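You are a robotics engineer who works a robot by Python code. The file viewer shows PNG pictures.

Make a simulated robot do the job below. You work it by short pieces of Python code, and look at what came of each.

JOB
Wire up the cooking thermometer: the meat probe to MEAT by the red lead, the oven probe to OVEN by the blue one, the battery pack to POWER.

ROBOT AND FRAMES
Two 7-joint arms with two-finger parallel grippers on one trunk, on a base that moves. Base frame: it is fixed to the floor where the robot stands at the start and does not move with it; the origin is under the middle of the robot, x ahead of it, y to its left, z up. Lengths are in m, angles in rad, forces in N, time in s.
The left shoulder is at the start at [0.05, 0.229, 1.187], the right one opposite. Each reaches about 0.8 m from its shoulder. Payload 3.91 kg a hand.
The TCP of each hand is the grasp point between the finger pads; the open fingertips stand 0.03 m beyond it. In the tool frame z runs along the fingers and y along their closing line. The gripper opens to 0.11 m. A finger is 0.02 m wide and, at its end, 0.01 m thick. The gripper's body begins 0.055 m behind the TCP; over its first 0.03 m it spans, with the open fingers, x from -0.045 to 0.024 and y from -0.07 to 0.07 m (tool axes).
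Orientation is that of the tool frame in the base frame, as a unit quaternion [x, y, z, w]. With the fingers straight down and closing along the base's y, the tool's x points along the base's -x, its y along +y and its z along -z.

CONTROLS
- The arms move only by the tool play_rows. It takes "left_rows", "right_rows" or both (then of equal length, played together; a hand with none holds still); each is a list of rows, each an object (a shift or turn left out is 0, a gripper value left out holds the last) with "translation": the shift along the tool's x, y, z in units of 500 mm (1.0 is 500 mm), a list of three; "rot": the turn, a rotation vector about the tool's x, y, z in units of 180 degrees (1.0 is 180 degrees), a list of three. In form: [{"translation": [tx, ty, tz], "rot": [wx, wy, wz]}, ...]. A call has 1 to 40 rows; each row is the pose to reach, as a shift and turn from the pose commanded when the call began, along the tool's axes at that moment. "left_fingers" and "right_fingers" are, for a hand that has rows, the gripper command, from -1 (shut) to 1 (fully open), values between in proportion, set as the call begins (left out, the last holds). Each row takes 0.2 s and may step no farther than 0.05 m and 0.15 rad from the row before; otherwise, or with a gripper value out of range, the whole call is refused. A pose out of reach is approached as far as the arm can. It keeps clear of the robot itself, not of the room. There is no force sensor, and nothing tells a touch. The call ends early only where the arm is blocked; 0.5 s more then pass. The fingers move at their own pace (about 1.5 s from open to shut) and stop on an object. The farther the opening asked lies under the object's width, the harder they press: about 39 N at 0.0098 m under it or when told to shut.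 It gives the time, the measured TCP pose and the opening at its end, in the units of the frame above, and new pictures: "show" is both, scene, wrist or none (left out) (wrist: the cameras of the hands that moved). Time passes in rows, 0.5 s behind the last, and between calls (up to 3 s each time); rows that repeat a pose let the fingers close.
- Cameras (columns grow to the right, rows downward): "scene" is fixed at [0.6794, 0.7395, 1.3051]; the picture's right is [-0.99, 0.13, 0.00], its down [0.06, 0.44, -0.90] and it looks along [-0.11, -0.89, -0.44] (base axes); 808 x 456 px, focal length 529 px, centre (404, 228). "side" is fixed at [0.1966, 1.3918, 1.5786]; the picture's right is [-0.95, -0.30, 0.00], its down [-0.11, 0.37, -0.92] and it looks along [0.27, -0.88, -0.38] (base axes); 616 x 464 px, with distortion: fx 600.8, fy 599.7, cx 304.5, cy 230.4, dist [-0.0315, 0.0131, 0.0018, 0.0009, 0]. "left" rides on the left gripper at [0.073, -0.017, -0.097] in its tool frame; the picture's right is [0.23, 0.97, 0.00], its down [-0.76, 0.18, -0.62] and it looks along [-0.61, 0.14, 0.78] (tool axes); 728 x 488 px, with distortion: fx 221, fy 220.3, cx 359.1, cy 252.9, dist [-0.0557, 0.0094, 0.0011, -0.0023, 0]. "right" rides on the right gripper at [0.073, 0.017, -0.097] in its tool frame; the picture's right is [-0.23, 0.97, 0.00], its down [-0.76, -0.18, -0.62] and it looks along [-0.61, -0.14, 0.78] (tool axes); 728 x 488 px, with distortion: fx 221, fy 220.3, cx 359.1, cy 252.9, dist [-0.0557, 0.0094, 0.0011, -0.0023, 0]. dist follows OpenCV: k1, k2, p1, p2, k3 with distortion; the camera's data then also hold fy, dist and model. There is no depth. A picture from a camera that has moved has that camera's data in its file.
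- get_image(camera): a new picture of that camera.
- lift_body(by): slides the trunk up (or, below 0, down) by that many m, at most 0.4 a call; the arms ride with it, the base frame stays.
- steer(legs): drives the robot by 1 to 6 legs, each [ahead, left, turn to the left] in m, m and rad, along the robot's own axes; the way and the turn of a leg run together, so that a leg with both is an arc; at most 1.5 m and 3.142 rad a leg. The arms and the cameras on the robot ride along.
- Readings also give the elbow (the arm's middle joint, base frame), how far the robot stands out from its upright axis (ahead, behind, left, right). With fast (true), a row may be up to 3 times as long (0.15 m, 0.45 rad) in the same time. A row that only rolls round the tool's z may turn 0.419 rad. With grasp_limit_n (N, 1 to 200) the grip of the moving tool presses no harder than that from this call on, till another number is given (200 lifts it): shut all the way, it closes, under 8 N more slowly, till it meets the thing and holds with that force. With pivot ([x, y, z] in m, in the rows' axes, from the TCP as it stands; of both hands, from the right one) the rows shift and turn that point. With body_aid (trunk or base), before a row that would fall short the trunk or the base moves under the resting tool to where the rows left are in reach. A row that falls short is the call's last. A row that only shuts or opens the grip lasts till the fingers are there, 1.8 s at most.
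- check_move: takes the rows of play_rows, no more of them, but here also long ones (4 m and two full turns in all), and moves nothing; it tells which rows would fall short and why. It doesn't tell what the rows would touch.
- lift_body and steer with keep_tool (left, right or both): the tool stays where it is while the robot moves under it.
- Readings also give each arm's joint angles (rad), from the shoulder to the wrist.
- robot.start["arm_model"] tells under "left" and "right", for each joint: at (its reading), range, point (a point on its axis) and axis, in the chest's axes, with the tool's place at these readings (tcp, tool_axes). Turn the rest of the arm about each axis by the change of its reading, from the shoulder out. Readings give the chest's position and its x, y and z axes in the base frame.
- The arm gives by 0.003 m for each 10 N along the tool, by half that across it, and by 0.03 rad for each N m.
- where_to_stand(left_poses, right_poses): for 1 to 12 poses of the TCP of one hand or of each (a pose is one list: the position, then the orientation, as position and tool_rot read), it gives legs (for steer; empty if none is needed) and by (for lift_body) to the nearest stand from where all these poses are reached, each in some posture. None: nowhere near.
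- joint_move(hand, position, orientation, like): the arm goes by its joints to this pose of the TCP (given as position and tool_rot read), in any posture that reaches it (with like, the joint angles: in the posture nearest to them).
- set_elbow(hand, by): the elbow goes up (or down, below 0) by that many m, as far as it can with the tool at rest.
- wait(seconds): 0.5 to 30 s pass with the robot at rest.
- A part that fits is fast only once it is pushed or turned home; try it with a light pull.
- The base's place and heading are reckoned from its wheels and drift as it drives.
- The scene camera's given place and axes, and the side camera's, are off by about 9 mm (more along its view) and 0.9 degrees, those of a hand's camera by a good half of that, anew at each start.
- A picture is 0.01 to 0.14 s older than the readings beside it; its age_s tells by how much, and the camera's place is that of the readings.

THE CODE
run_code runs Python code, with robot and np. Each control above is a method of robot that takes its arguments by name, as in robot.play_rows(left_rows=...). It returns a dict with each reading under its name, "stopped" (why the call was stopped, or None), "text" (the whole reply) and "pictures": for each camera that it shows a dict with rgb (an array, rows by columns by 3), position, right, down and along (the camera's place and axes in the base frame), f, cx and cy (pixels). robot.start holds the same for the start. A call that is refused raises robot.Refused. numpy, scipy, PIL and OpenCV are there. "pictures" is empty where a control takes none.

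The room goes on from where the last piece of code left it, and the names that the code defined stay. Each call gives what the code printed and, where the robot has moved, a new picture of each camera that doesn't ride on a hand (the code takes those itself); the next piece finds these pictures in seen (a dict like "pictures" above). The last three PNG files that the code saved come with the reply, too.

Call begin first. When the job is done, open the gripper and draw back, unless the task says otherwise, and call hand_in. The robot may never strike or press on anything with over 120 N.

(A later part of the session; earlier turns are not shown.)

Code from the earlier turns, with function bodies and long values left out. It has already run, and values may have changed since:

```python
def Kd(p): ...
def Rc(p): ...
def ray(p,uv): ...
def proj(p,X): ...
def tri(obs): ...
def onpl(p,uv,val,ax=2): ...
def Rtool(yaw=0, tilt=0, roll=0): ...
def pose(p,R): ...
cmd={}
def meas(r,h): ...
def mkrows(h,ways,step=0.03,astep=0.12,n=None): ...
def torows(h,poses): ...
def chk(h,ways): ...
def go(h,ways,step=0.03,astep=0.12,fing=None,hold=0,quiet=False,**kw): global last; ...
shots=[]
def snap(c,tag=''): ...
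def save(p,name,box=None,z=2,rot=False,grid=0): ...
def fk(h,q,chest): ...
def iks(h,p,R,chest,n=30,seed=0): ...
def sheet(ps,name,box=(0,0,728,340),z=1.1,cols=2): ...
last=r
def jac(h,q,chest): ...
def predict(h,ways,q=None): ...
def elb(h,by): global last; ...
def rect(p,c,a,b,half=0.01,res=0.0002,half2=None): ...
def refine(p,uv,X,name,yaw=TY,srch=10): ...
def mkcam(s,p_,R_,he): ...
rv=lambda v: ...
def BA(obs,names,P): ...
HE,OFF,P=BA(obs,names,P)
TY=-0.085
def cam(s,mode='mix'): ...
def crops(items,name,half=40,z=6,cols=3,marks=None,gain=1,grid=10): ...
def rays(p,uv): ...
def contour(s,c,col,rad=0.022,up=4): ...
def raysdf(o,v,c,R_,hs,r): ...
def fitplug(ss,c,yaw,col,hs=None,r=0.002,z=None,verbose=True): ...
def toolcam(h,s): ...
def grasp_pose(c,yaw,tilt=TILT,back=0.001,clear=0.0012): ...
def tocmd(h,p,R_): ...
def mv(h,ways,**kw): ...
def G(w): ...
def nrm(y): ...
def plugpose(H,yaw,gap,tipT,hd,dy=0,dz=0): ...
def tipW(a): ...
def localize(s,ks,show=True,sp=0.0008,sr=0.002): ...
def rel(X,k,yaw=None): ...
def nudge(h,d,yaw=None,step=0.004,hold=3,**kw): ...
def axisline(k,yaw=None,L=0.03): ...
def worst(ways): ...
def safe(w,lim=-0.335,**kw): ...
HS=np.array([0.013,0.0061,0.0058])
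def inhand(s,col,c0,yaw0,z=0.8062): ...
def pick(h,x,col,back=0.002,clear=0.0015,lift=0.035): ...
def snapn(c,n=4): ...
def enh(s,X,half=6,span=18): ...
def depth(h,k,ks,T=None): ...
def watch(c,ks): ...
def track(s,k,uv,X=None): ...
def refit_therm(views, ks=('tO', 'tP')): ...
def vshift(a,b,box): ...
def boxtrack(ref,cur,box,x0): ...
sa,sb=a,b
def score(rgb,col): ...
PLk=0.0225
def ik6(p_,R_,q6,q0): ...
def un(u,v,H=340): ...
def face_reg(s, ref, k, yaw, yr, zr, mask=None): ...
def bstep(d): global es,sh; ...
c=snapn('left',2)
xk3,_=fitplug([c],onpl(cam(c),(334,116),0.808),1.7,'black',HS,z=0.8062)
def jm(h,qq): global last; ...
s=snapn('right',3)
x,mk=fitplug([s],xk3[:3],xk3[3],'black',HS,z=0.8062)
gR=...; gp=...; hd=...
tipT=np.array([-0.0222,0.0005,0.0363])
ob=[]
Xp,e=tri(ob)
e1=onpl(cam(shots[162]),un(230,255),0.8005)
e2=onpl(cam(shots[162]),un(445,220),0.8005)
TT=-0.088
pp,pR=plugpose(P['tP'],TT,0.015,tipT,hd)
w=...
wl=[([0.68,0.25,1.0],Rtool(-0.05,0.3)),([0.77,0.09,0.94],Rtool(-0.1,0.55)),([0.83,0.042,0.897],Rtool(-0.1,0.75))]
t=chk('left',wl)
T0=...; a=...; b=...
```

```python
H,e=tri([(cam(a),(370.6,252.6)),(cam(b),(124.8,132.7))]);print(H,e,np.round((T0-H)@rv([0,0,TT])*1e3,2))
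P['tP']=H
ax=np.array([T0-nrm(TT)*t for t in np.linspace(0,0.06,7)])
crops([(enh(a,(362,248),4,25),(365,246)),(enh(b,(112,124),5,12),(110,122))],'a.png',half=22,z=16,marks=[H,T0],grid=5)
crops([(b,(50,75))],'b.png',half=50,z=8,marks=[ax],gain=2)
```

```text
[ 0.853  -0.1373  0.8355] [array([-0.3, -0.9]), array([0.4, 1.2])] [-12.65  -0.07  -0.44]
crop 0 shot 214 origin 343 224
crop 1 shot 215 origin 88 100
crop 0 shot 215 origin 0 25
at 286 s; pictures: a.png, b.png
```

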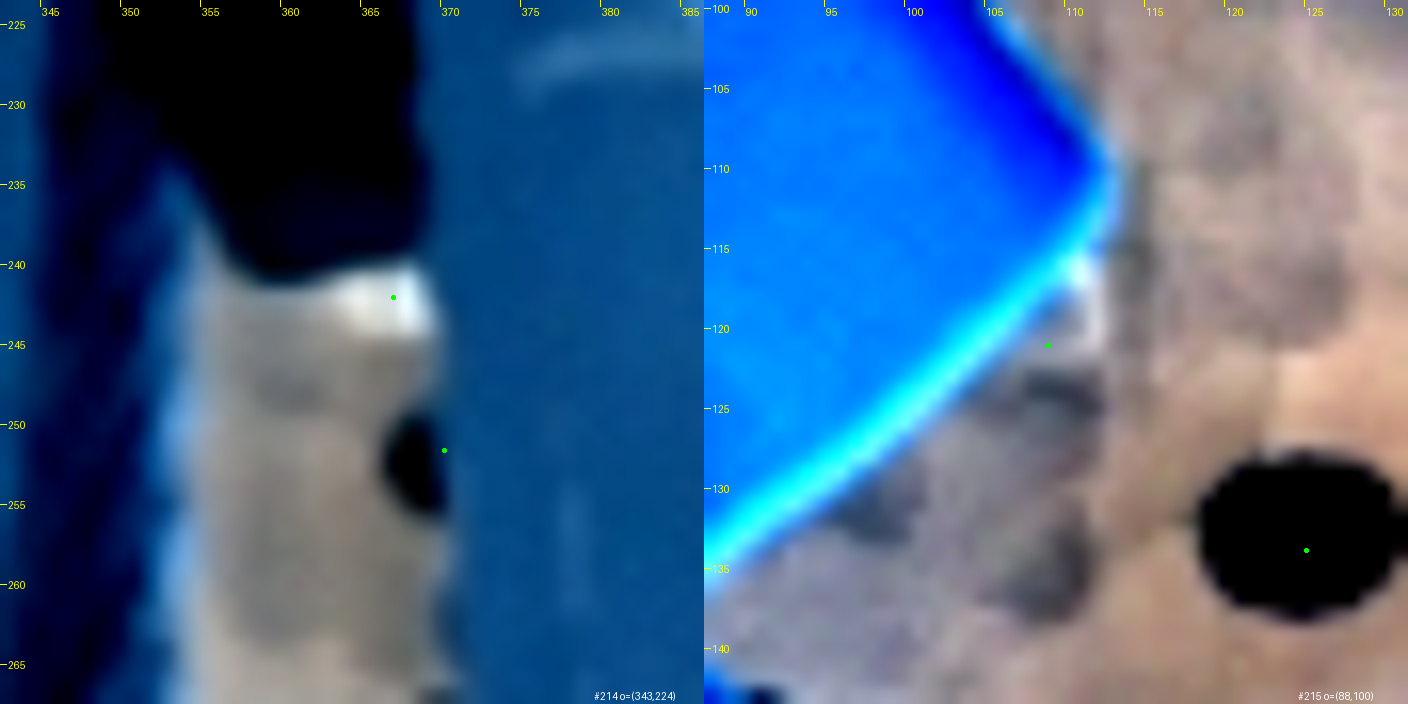

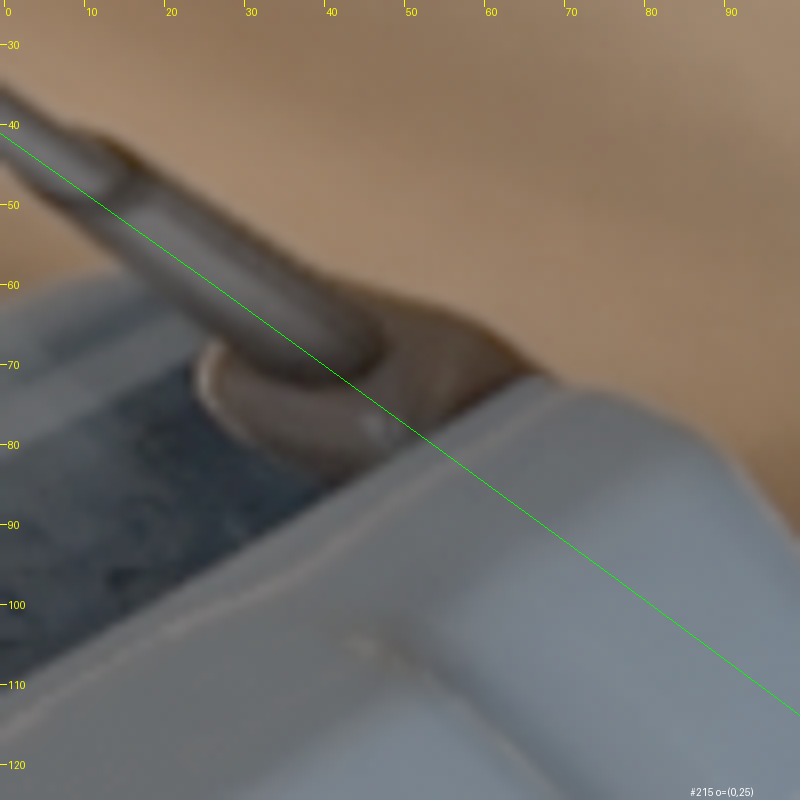

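```python
nudge('right',[10,0,1.1],yaw=TT,step=0.003)
a=snapn('right',6);b=snapn('left',6)
T0=tipW(a);print(rel(T0,'tP',TT))
crops([(enh(a,(361,248),3,35),(365,246)),(enh(b,(131,124),4,45),(120,128))],'a.png',half=22,z=16,grid=5)
ax=np.array([P['tP']-nrm(TT)*t for t in np.linspace(0,0.06,7)]);print(proj(cam(b),P['tP']))
crops([(b,(75,90))],'b.png',half=60,z=7,marks=[ax],gain=2)
```

```text
right t 287.9 p [ 0.8186 -0.1352  0.863 ] err mm [ 0.8 -0.6 -0.4] rot [0.003 0.001 0.001] gap 0.0117 elb [0.4879, -0.262, 1.0735] q [0.969, 0.768, -1.1, 1.372, 0.972, -1.253, 0.634] chest z 1.1957
["right joints allow a turn about the tool's z of: [3.491, -3.665]"]
[-2.39  0.05  0.57]
crop 0 shot 216 origin 343 224
crop 1 shot 217 origin 98 106
[[125.1699 133.8939]]
crop 0 shot 217 origin 15 30
at 288 s; pictures: scene, side, a.png, b.png
```

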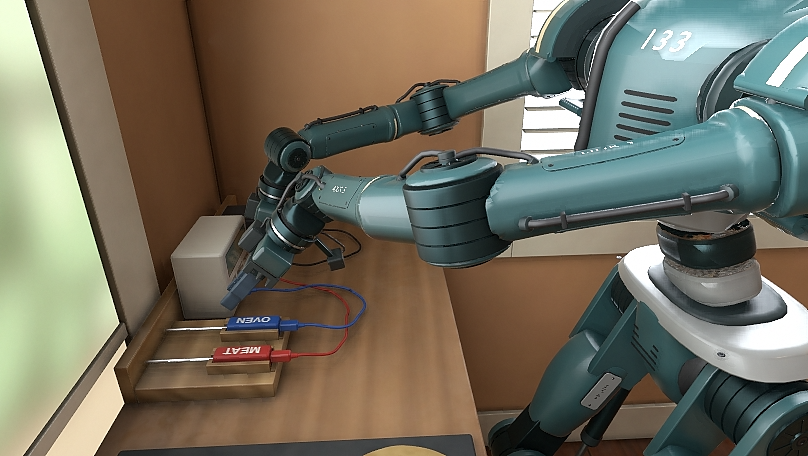

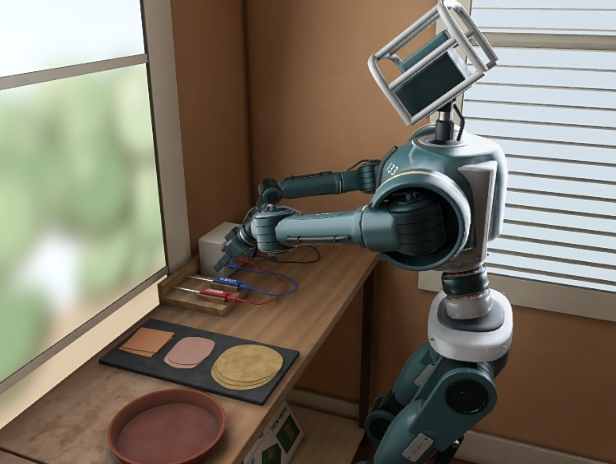

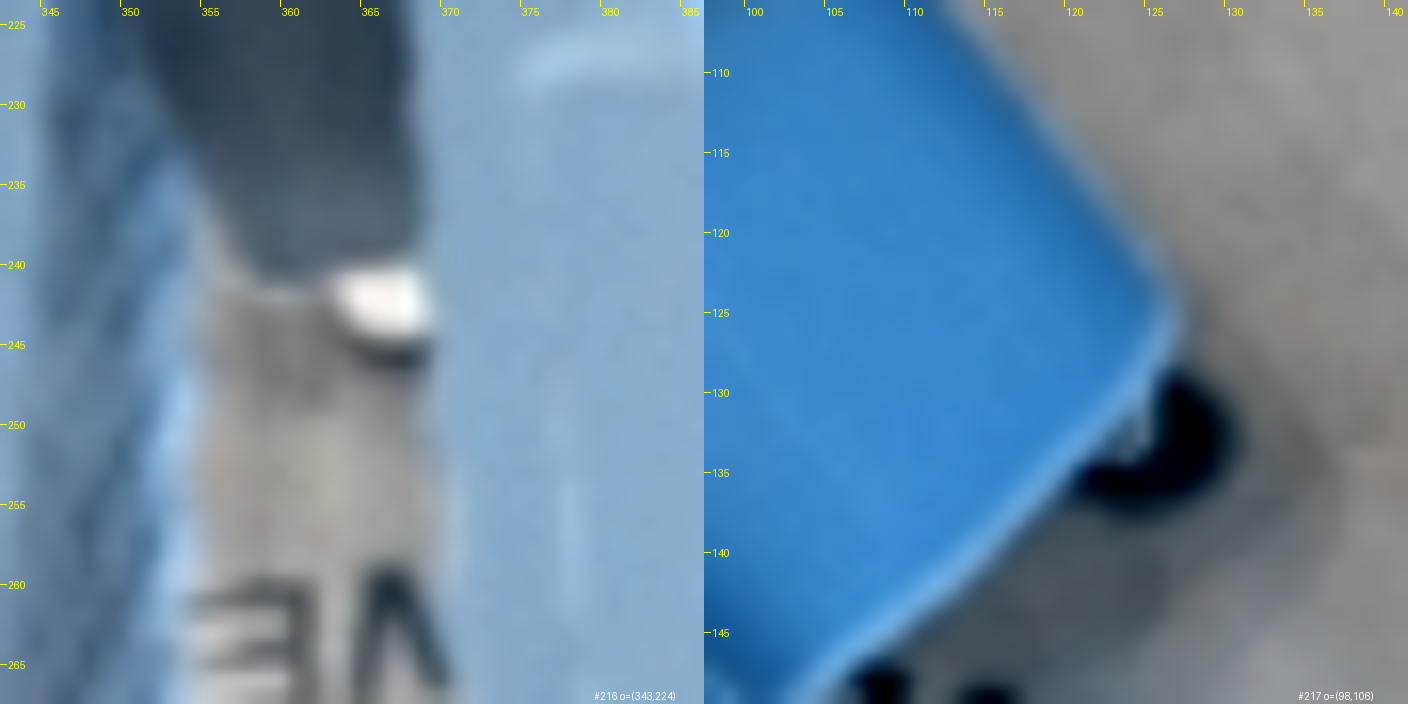

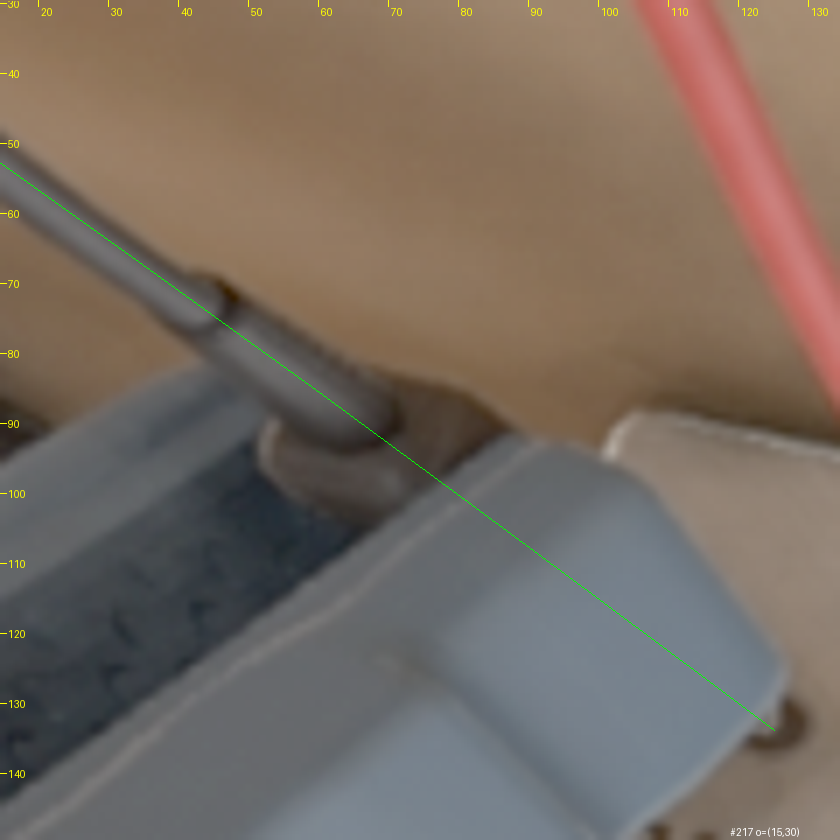

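```python
eref=a;bref=b;es=np.zeros(2);sh=np.zeros(2);log=[]
def pstep(d):
    global es,sh
    nudge('right',[d,0,0],yaw=TT,step=0.0015)
    a=snapn('right',4);b=snapn('left',2);es=boxtrack(eref,a,(360,257,368,271),es);sh=boxtrack(bref,b,(158,155,195,178),sh);print('    letters',np.round(es,2),'therm px',np.round(sh,2));log.append((a,b))
for d in [4,3,3,3]:
    pstep(d)
    if (meas(last,'right')[0]-cmd['right'][0])[0]<-0.0055: break
crops([(a,(364,250)) for a,b in log]+[(b,(128,135)) for a,b in log],'a.png',half=28,z=7,cols=len(log),gain=1.7)
```

```text
right t 289.2 p [ 0.8218 -0.1348  0.863 ] err mm [ 0.   0.1 -0.4] rot [ 0.003  0.003 -0.   ] gap 0.0117 elb [0.4943, -0.2583, 1.0713] q [0.974, 0.757, -1.098, 1.351, 0.974, -1.253, 0.623] chest z 1.1957
["right joints allow a turn about the tool's z of: [3.491, -3.665]"]
    letters [-0.44 -1.61] therm px [ 0.1  -0.06]
right t 290.3 p [ 0.825  -0.1351  0.8632] err mm [ 0.2  0.1 -0.2] rot [-0.002 -0.001 -0.003] gap 0.0117 elb [0.4931, -0.2579, 1.0681] q [0.979, 0.749, -1.1, 1.337, 0.967, -1.253, 0.623] chest z 1.1957
["right joints allow a turn about the tool's z of: [3.491, -3.665]"]
    letters [-0.93 -2.44] therm px [0.55 0.68]
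right t 291.4 p [ 0.8252 -0.1355  0.8632] err mm [-2.6 -0.  -0.2] rot [-0.003  0.005 -0.001] gap 0.0117 elb [0.4958, -0.2538, 1.0682] q [0.981, 0.744, -1.1, 1.326, 0.969, -1.253, 0.616] chest z 1.1957
["right joints allow a turn about the tool's z of: [3.491, -3.665]"]
    letters [-1.33 -3.3 ] therm px [1.13 0.42]
right t 292.5 p [ 0.827  -0.135   0.8642] err mm [-3.8  0.7  0.8] rot [-0.002  0.009 -0.001] gap 0.0117 elb [0.4986, -0.2535, 1.0711] q [0.986, 0.735, -1.098, 1.309, 0.974, -1.258, 0.606] chest z 1.1951
["right joints allow a turn about the tool's z of: [3.491, -3.665]"]
    letters [-1.92 -4.46] therm px [1.5  0.27]
crop 0 shot 218 origin 336 222
crop 1 shot 220 origin 336 222
crop 2 shot 222 origin 336 222
crop 3 shot 224 origin 336 222
crop 4 shot 219 origin 100 107
crop 5 shot 221 origin 100 107
crop 6 shot 223 origin 100 107
crop 7 shot 225 origin 100 107
at 293 s; pictures: scene, side, a.png
```

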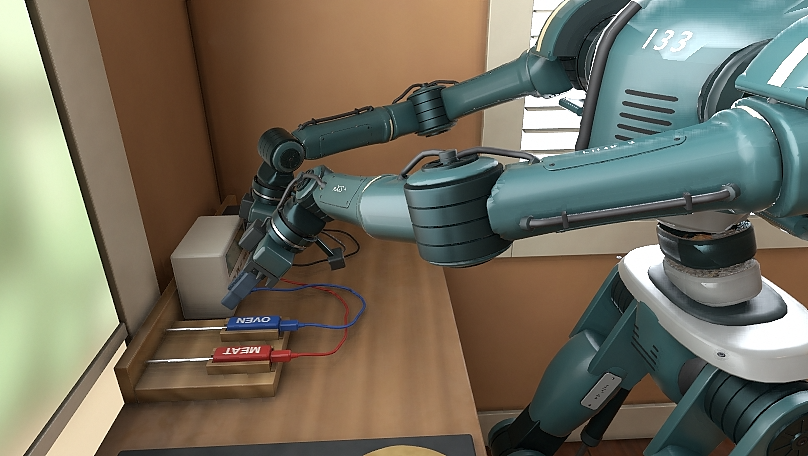

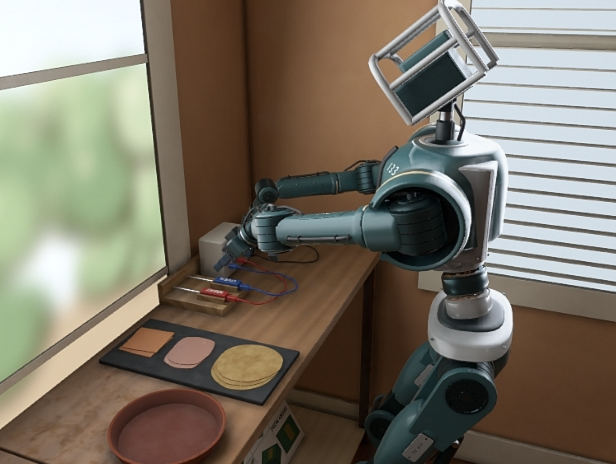

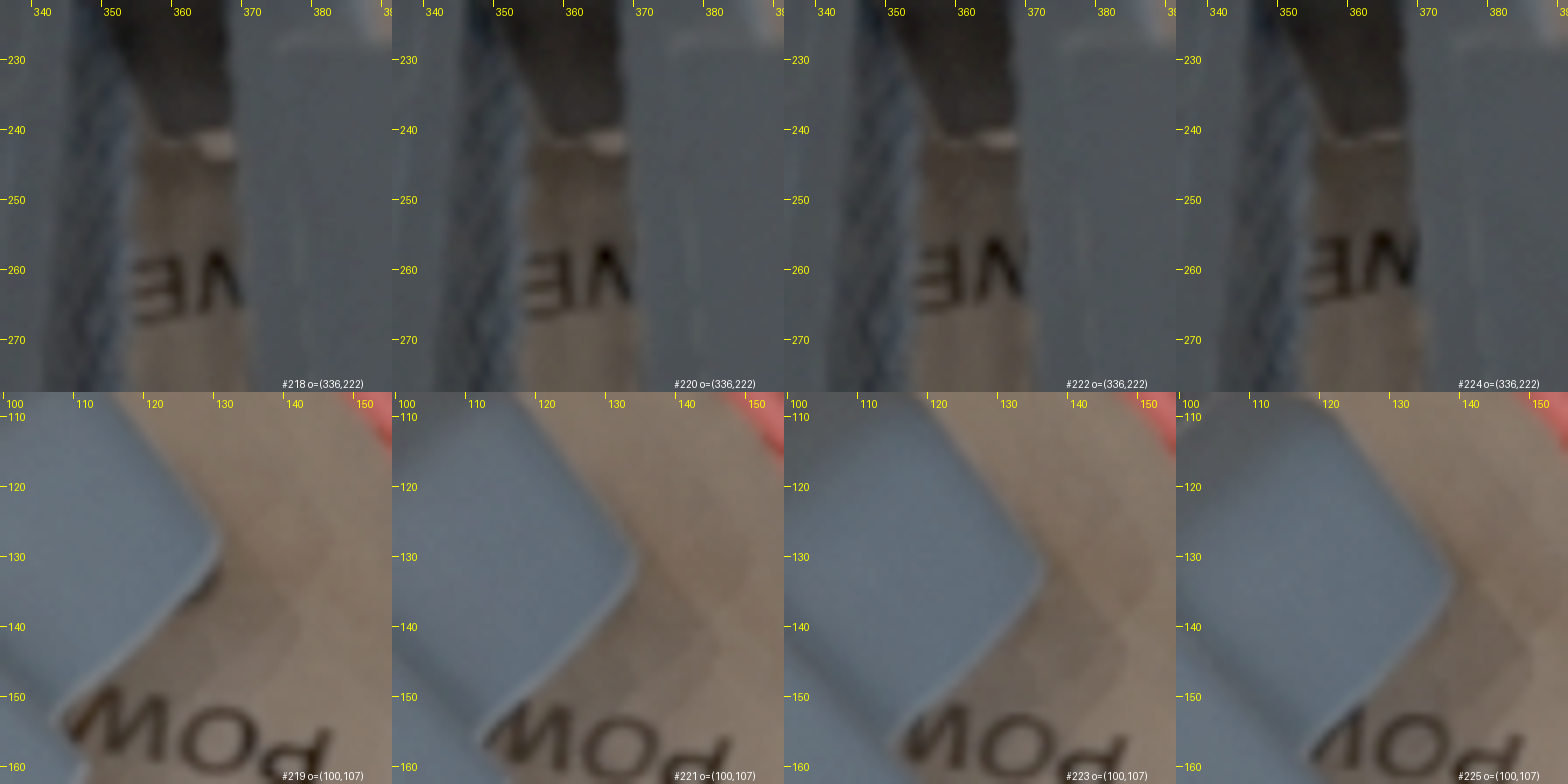

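```python
log=[]
for d in [2,2,2,1.5,1.5]:
    e0=es.copy();pstep(d)
    if (meas(last,'right')[0]-cmd['right'][0])[0]<-0.0068 or (abs(es[1]-e0[1])<0.12 and es[1]<-7): break
crops([(a,(364,250)) for a,b in log]+[(b,(135,138)) for a,b in log],'a.png',half=28,z=6,cols=len(log),gain=1.7)
```

```text
right t 293.6 p [ 0.8291 -0.1355  0.8639] err mm [-3.6  0.4  0.5] rot [-0.002  0.009 -0.003] gap 0.0117 elb [0.5005, -0.2531, 1.0685] q [0.99, 0.73, -1.098, 1.3, 0.972, -1.253, 0.602] chest z 1.1951
["right joints allow a turn about the tool's z of: [3.491, -3.665]"]
    letters [-2.64 -6.21] therm px [1.18 0.29]
right t 294.7 p [ 0.8305 -0.1358  0.8639] err mm [-4.2  0.3  0.5] rot [-0.002  0.011 -0.003] gap 0.0117 elb [0.5023, -0.2495, 1.0707] q [0.991, 0.724, -1.098, 1.288, 0.974, -1.253, 0.595] chest z 1.1951
["right joints allow a turn about the tool's z of: [3.491, -3.665]"]
    letters [-3.19 -7.36] therm px [1.47 0.27]
right t 295.8 p [ 0.8307 -0.1357  0.8641] err mm [-6.   0.5  0.7] rot [-0.002  0.013 -0.003] gap 0.0117 elb [0.4993, -0.2513, 1.0687] q [0.995, 0.719, -1.098, 1.279, 0.977, -1.258, 0.59] chest z 1.1951
["right joints allow a turn about the tool's z of: [3.491, -3.665]"]
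    letters [-3.29 -7.44] therm px [1.99 0.22]
crop 0 shot 226 origin 336 222
crop 1 shot 228 origin 336 222
crop 2 shot 230 origin 336 222
crop 3 shot 227 origin 107 110
crop 4 shot 229 origin 107 110
crop 5 shot 231 origin 107 110
at 296 s; pictures: scene, side, a.png
```

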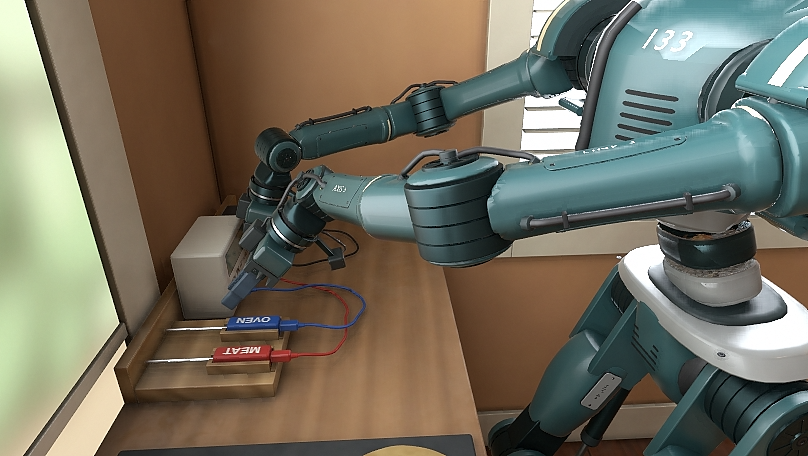

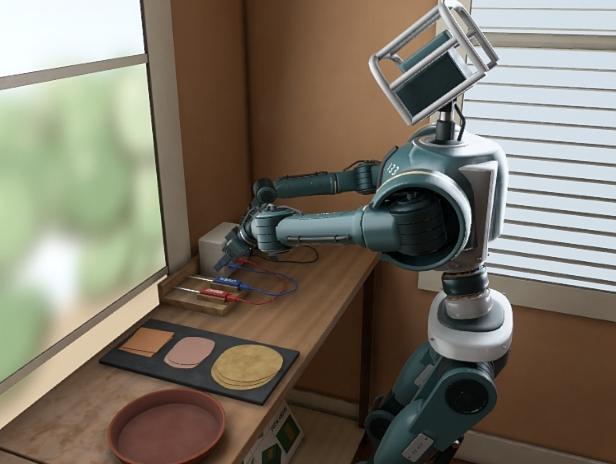

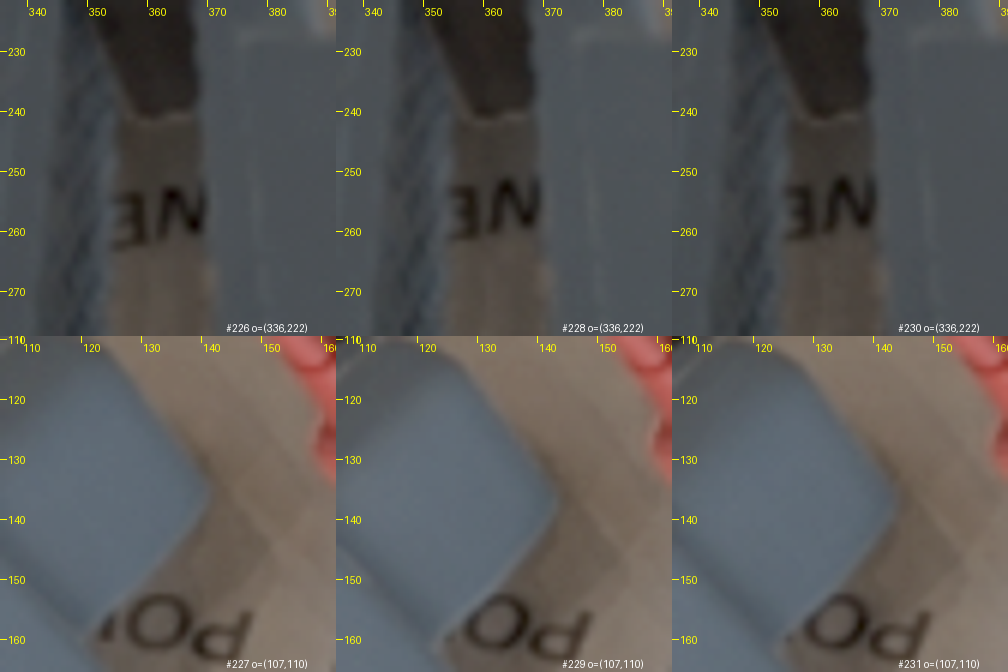

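```python
e0=es.copy()
for d in [-6,-1.3]: pstep(d)
if abs(es[1]-e0[1])<0.4:
    nudge('right',[1.3,0,0],yaw=TT,hold=1)
    nudge('right',[0,0,0],fing=G(0.026),hold=4)
    nudge('right',[-10,0,34],step=0.01,hold=0)
    safe([([0.76,-0.15,0.94],Rtool(TY,0.35))],hold=2)
    a=snapn('right',4);b=snapn('left',6)
    save(a,'a.png',(0,0,728,340),z=2,rot=True);save(b,'b.png',(0,0,728,340),z=2,rot=True);save(b,'c.png',(60,70,290,200),z=7,rot=True)
```

```text
right t 297.3 p [ 0.8303 -0.1356  0.8637] err mm [-0.5  0.1  0.3] rot [-0.002  0.001 -0.003] gap 0.0117 elb [0.4972, -0.2527, 1.0686] q [0.986, 0.731, -1.096, 1.304, 0.967, -1.25, 0.604] chest z 1.1954
["right joints allow a turn about the tool's z of: [3.491, -3.665]"]
    letters [-3.13 -7.24] therm px [0.77 0.75]
right t 298.2 p [ 0.8299 -0.1349  0.8629] err mm [ 0.4  0.7 -0.5] rot [-0.     0.001 -0.003] gap 0.0117 elb [0.4951, -0.2563, 1.07] q [0.986, 0.733, -1.096, 1.307, 0.967, -1.25, 0.607] chest z 1.1954
["right joints allow a turn about the tool's z of: [3.491, -3.665]"]
    letters [-3.12 -7.27] therm px [1.28 0.66]
right t 298.9 p [ 0.8303 -0.1352  0.863 ] err mm [-0.5  0.5 -0.4] rot [-0.001  0.001 -0.001] gap 0.0117 elb [0.4979, -0.2546, 1.0692] q [0.986, 0.731, -1.094, 1.302, 0.969, -1.25, 0.602] chest z 1.1954
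["right joints allow a turn about the tool's z of: [3.491, -3.665]"]
right t 300.3 p [ 0.8299 -0.1366  0.8645] err mm [-0.9 -0.9  1.1] rot [-0.001  0.001 -0.001] gap 0.0256 elb [0.4979, -0.2546, 1.0692] q [0.988, 0.73, -1.094, 1.3, 0.97, -1.25, 0.6] chest z 1.1954
["right joints allow a turn about the tool's z of: [3.491, -3.665]"]
right t 301.6 p [ 0.8192 -0.1345  0.897 ] err mm [-1.6  0.4 -0.4] rot [-0.001  0.001 -0.001] gap 0.0256 elb [0.4934, -0.2629, 1.0807] q [1.012, 0.778, -1.07, 1.41, 0.988, -1.332, 0.637] chest z 1.1954
["right joints allow a turn about the tool's z of: [3.491, -3.665]"]
worst elbow y -0.32
right t 302.9 p [ 0.759  -0.1483  0.9402] err mm [-0.9  2.   1. ] rot [-0.002  0.003 -0.003] gap 0.0256 elb [0.4444, -0.3108, 1.0982] q [0.96, 0.998, -1.011, 1.758, 1.028, -1.4, 0.75] chest z 1.1954
["right joints allow a turn about the tool's z of: [3.491, -3.84]"]
   right side y -0.381
at 303 s; pictures: scene, side, a.png, b.png, c.png
```

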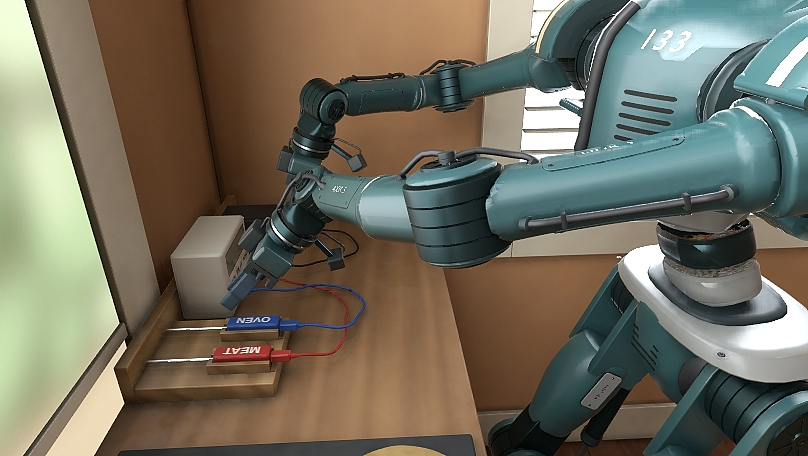

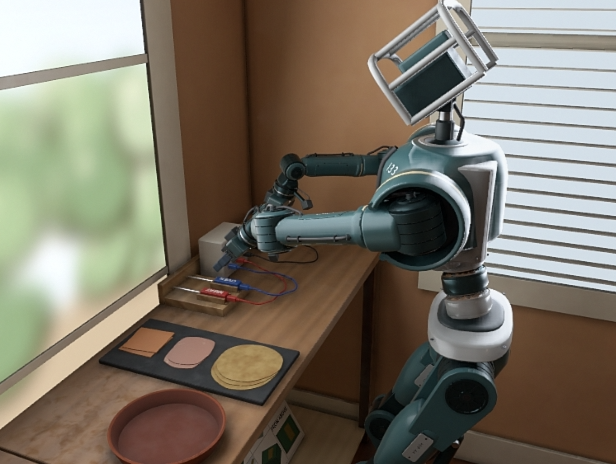

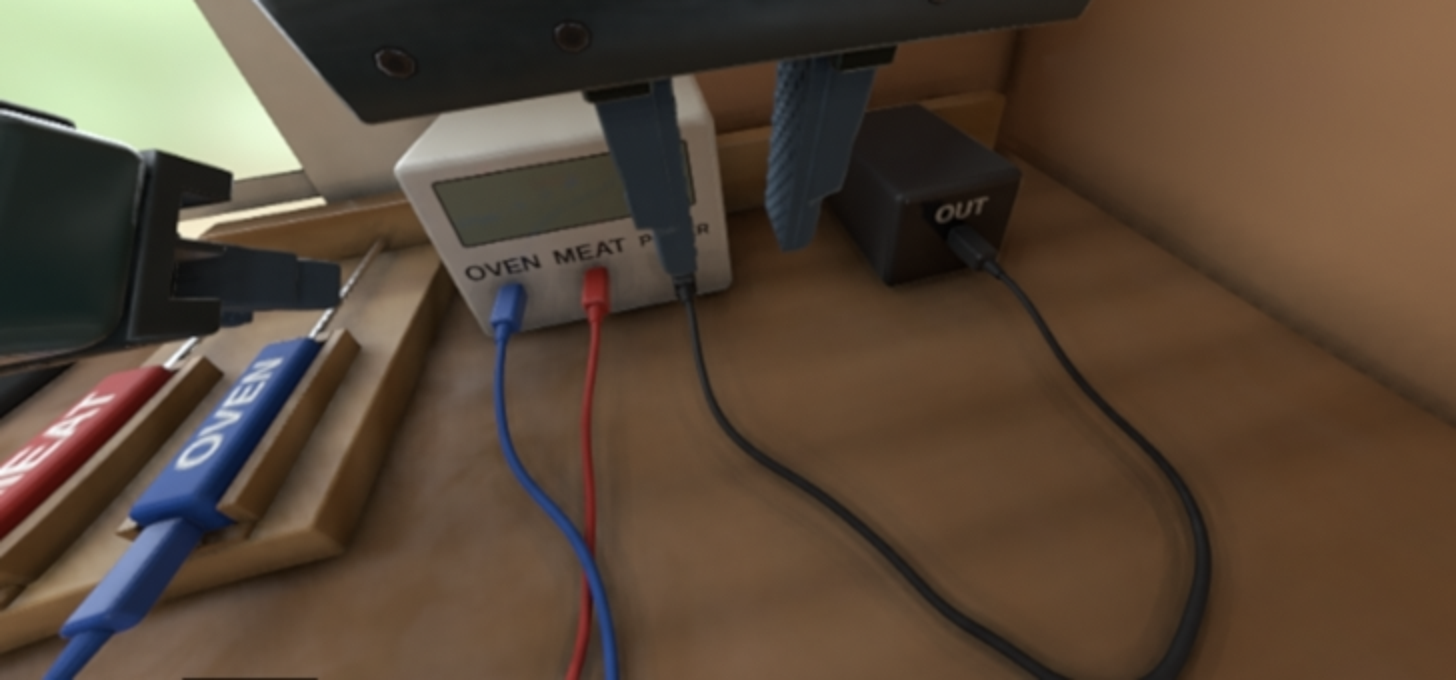

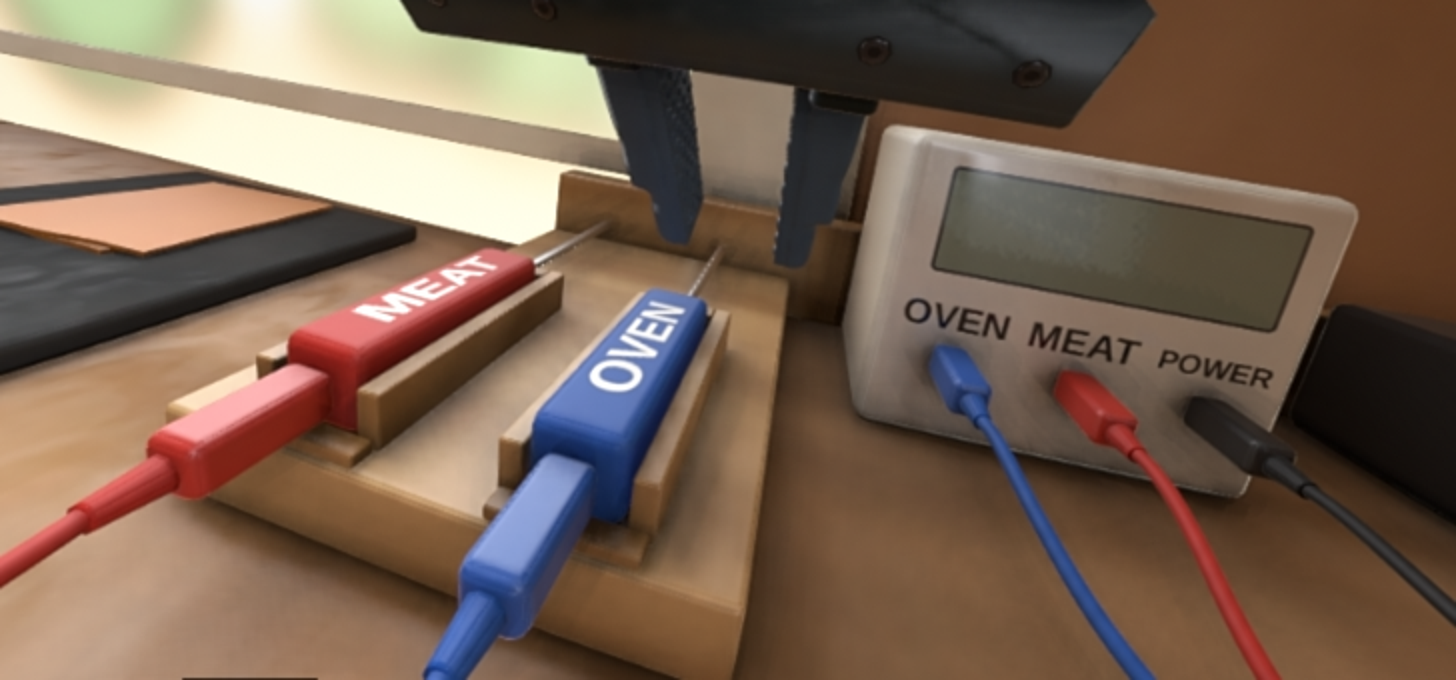

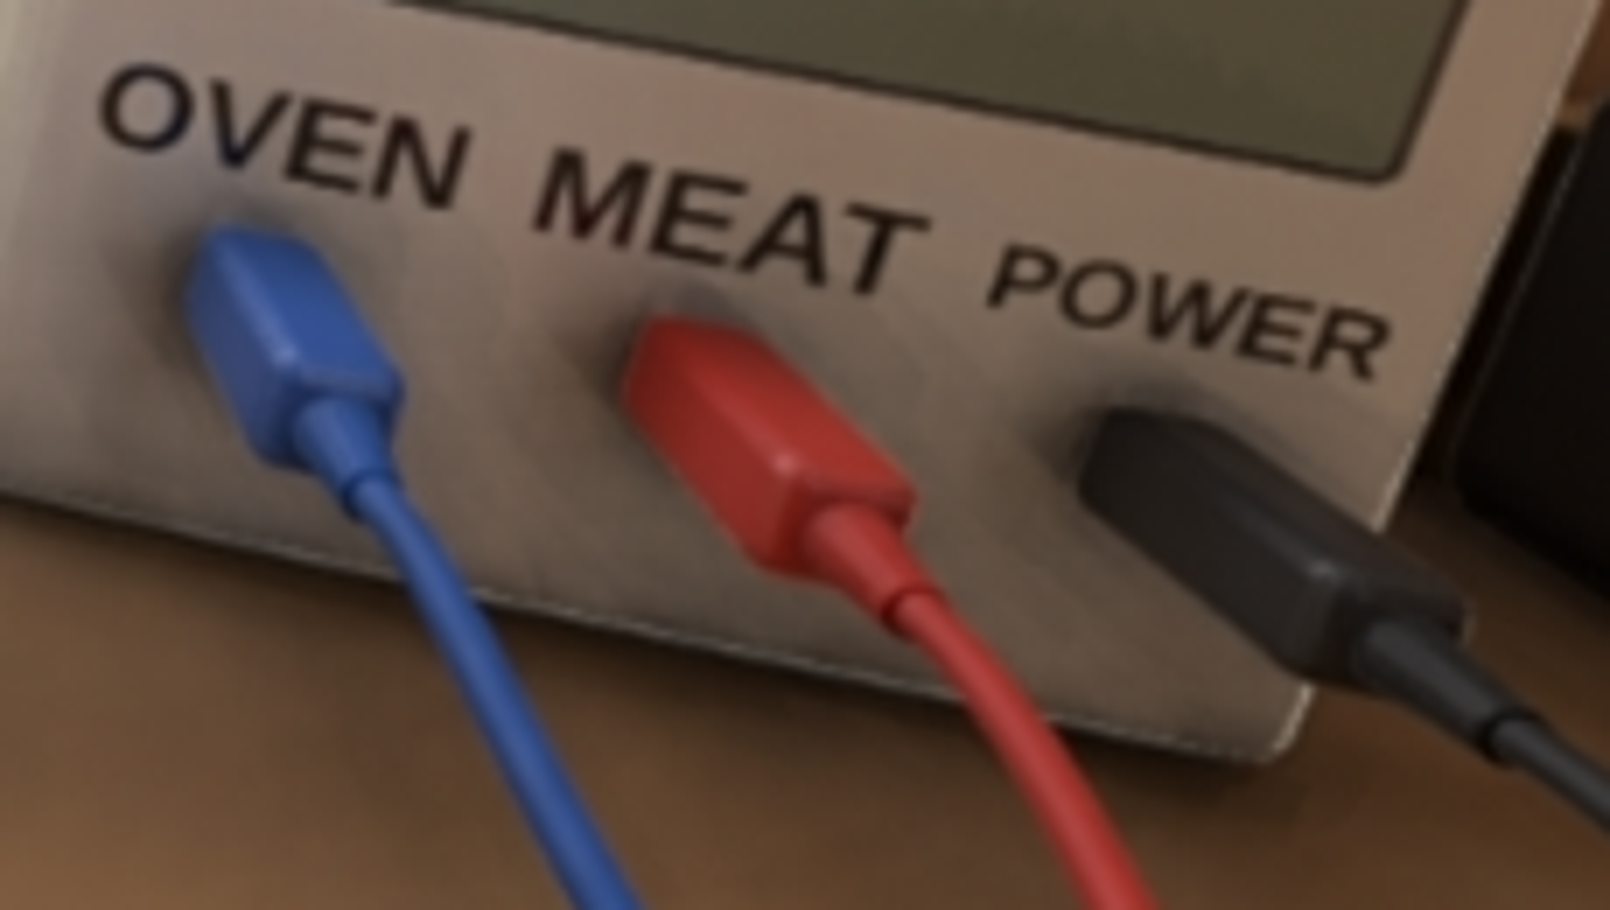

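```python
safe([([0.72,-0.10,1.0],Rtool(TY,0.3))])
mv('left',[([0.79,0.09,0.95],Rtool(-0.1,0.55)),([0.66,0.30,1.05],Rtool(0,0.2))])
w=[([0.84,-0.09,1.0],Rtool(-0.7,0.3)),([0.865,-0.085,0.965],Rtool(-1.65,0.35))]
t=chk('right',w);print(t)
if t.startswith('every'):
    safe(w,hold=2,fing=1)
    a=snapn('right',6);save(a,'a.png',(0,0,728,340),z=2)
    crops([(a,np.array([0.85,-0.09,0.835]))],'b.png',half=65,z=9,gain=1.6)
```

```text
worst elbow y -0.321
right t 304.0 p [ 0.72   -0.1007  0.9991] err mm [ 0.  -0.3 -0.2] rot [-0.002  0.002 -0.002] gap 0.0256 elb [0.4606, -0.3068, 1.1145] q [1.066, 0.974, -0.991, 1.95, 1.121, -1.632, 0.922] chest z 1.1974
["right joints allow a turn about the tool's z of: [2.269, -4.014]"]
   right side y -0.377
left t 306.8 p [0.66   0.2996 1.0513] err mm [-0.2 -0.1  1.9] rot [-0.006 -0.009 -0.005] gap 0.0275 elb [0.5382, 0.5888, 1.2043] q [1.599, 0.716, -1.464, 2.066, 1.449, -1.621, 1.339] chest z 1.197
["left joints allow a turn about the tool's z of: [4.363, -1.571]"]
every row is in reach
worst elbow y -0.306
right t 310.3 p [ 0.8649 -0.0845  0.964 ] err mm [-0.1  0.9 -0.2] rot [0.003 0.001 0.001] gap 0.1099 elb [0.5867, -0.1196, 1.1221] q [1.297, 0.25, -1.035, 0.74, 0.73, -1.822, 1.984] chest z 1.1965
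["right joints allow a turn about the tool's z of: [1.047, -5.061]"]
   right side y -0.19
crop 0 shot 238 origin 269 71
at 310 s; pictures: scene, side, a.png, b.png
```

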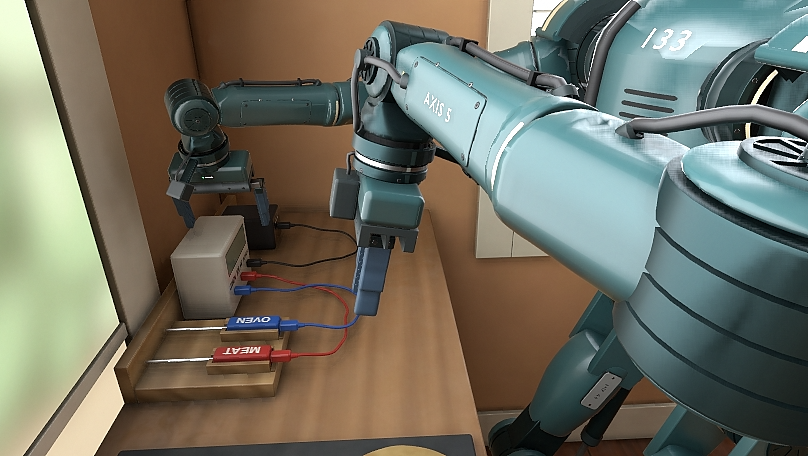

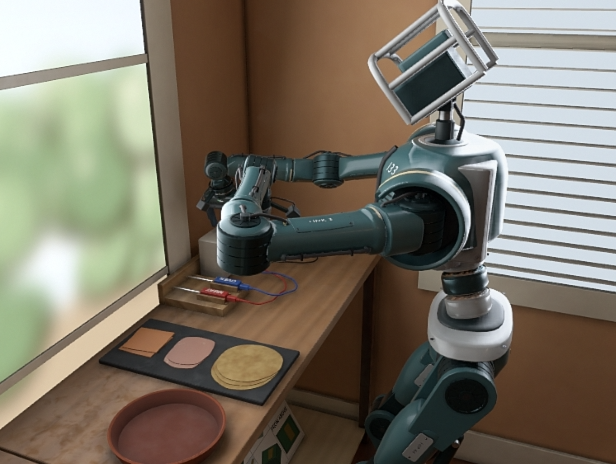

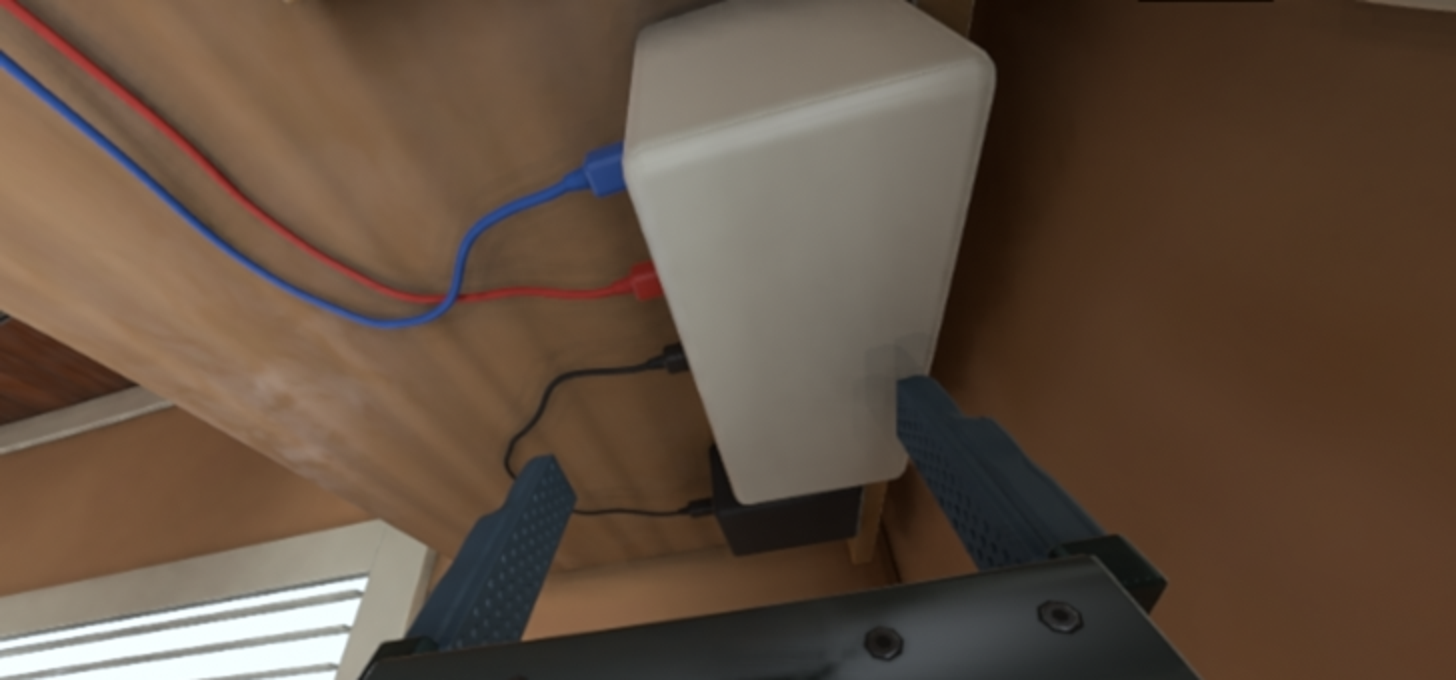

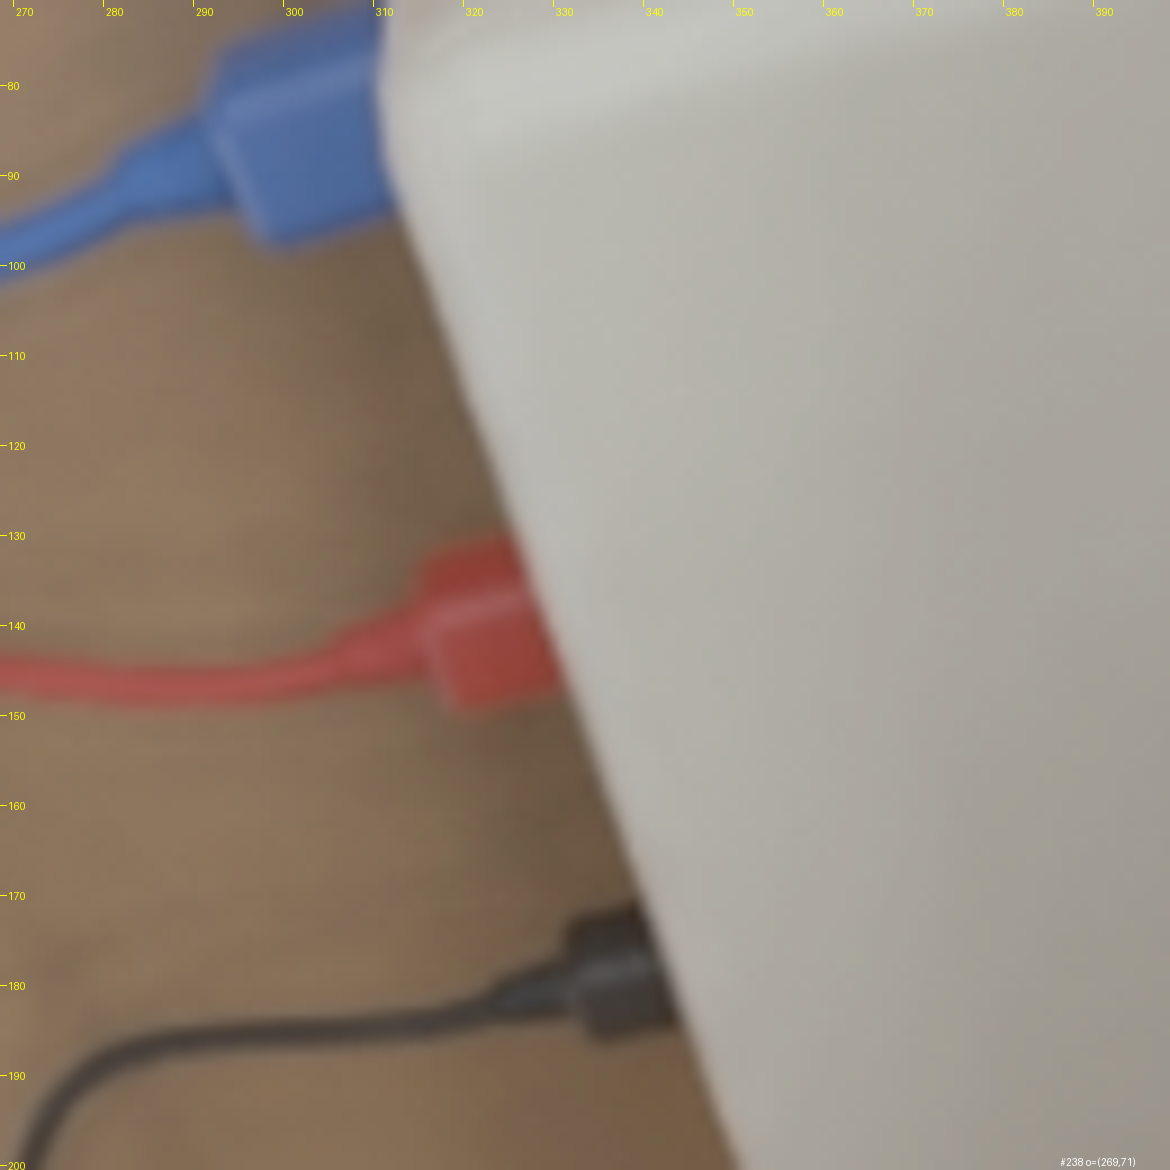

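```python
safe([([0.826,-0.085,0.962],Rtool(-1.65,0.35))],hold=3)
a=snapn('right',8);save(a,'a.png',(0,0,728,340),z=2)
crops([(a,np.array([0.85,-0.09,0.835]))],'b.png',half=65,z=9,gain=1.6)
```

```text
worst elbow y -0.177
right t 311.3 p [ 0.826  -0.0862  0.9607] err mm [ 0.  -0.8 -0.5] rot [0.004 0.001 0.003] gap 0.1099 elb [0.567, -0.159, 1.0949] q [1.192, 0.38, -0.998, 1.07, 0.75, -1.941, 2.105] chest z 1.1965
["right joints allow a turn about the tool's z of: [0.873, -5.236]"]
   right side y -0.232
crop 0 shot 239 origin 311 58
at 311 s; pictures: scene, side, a.png, b.png
```

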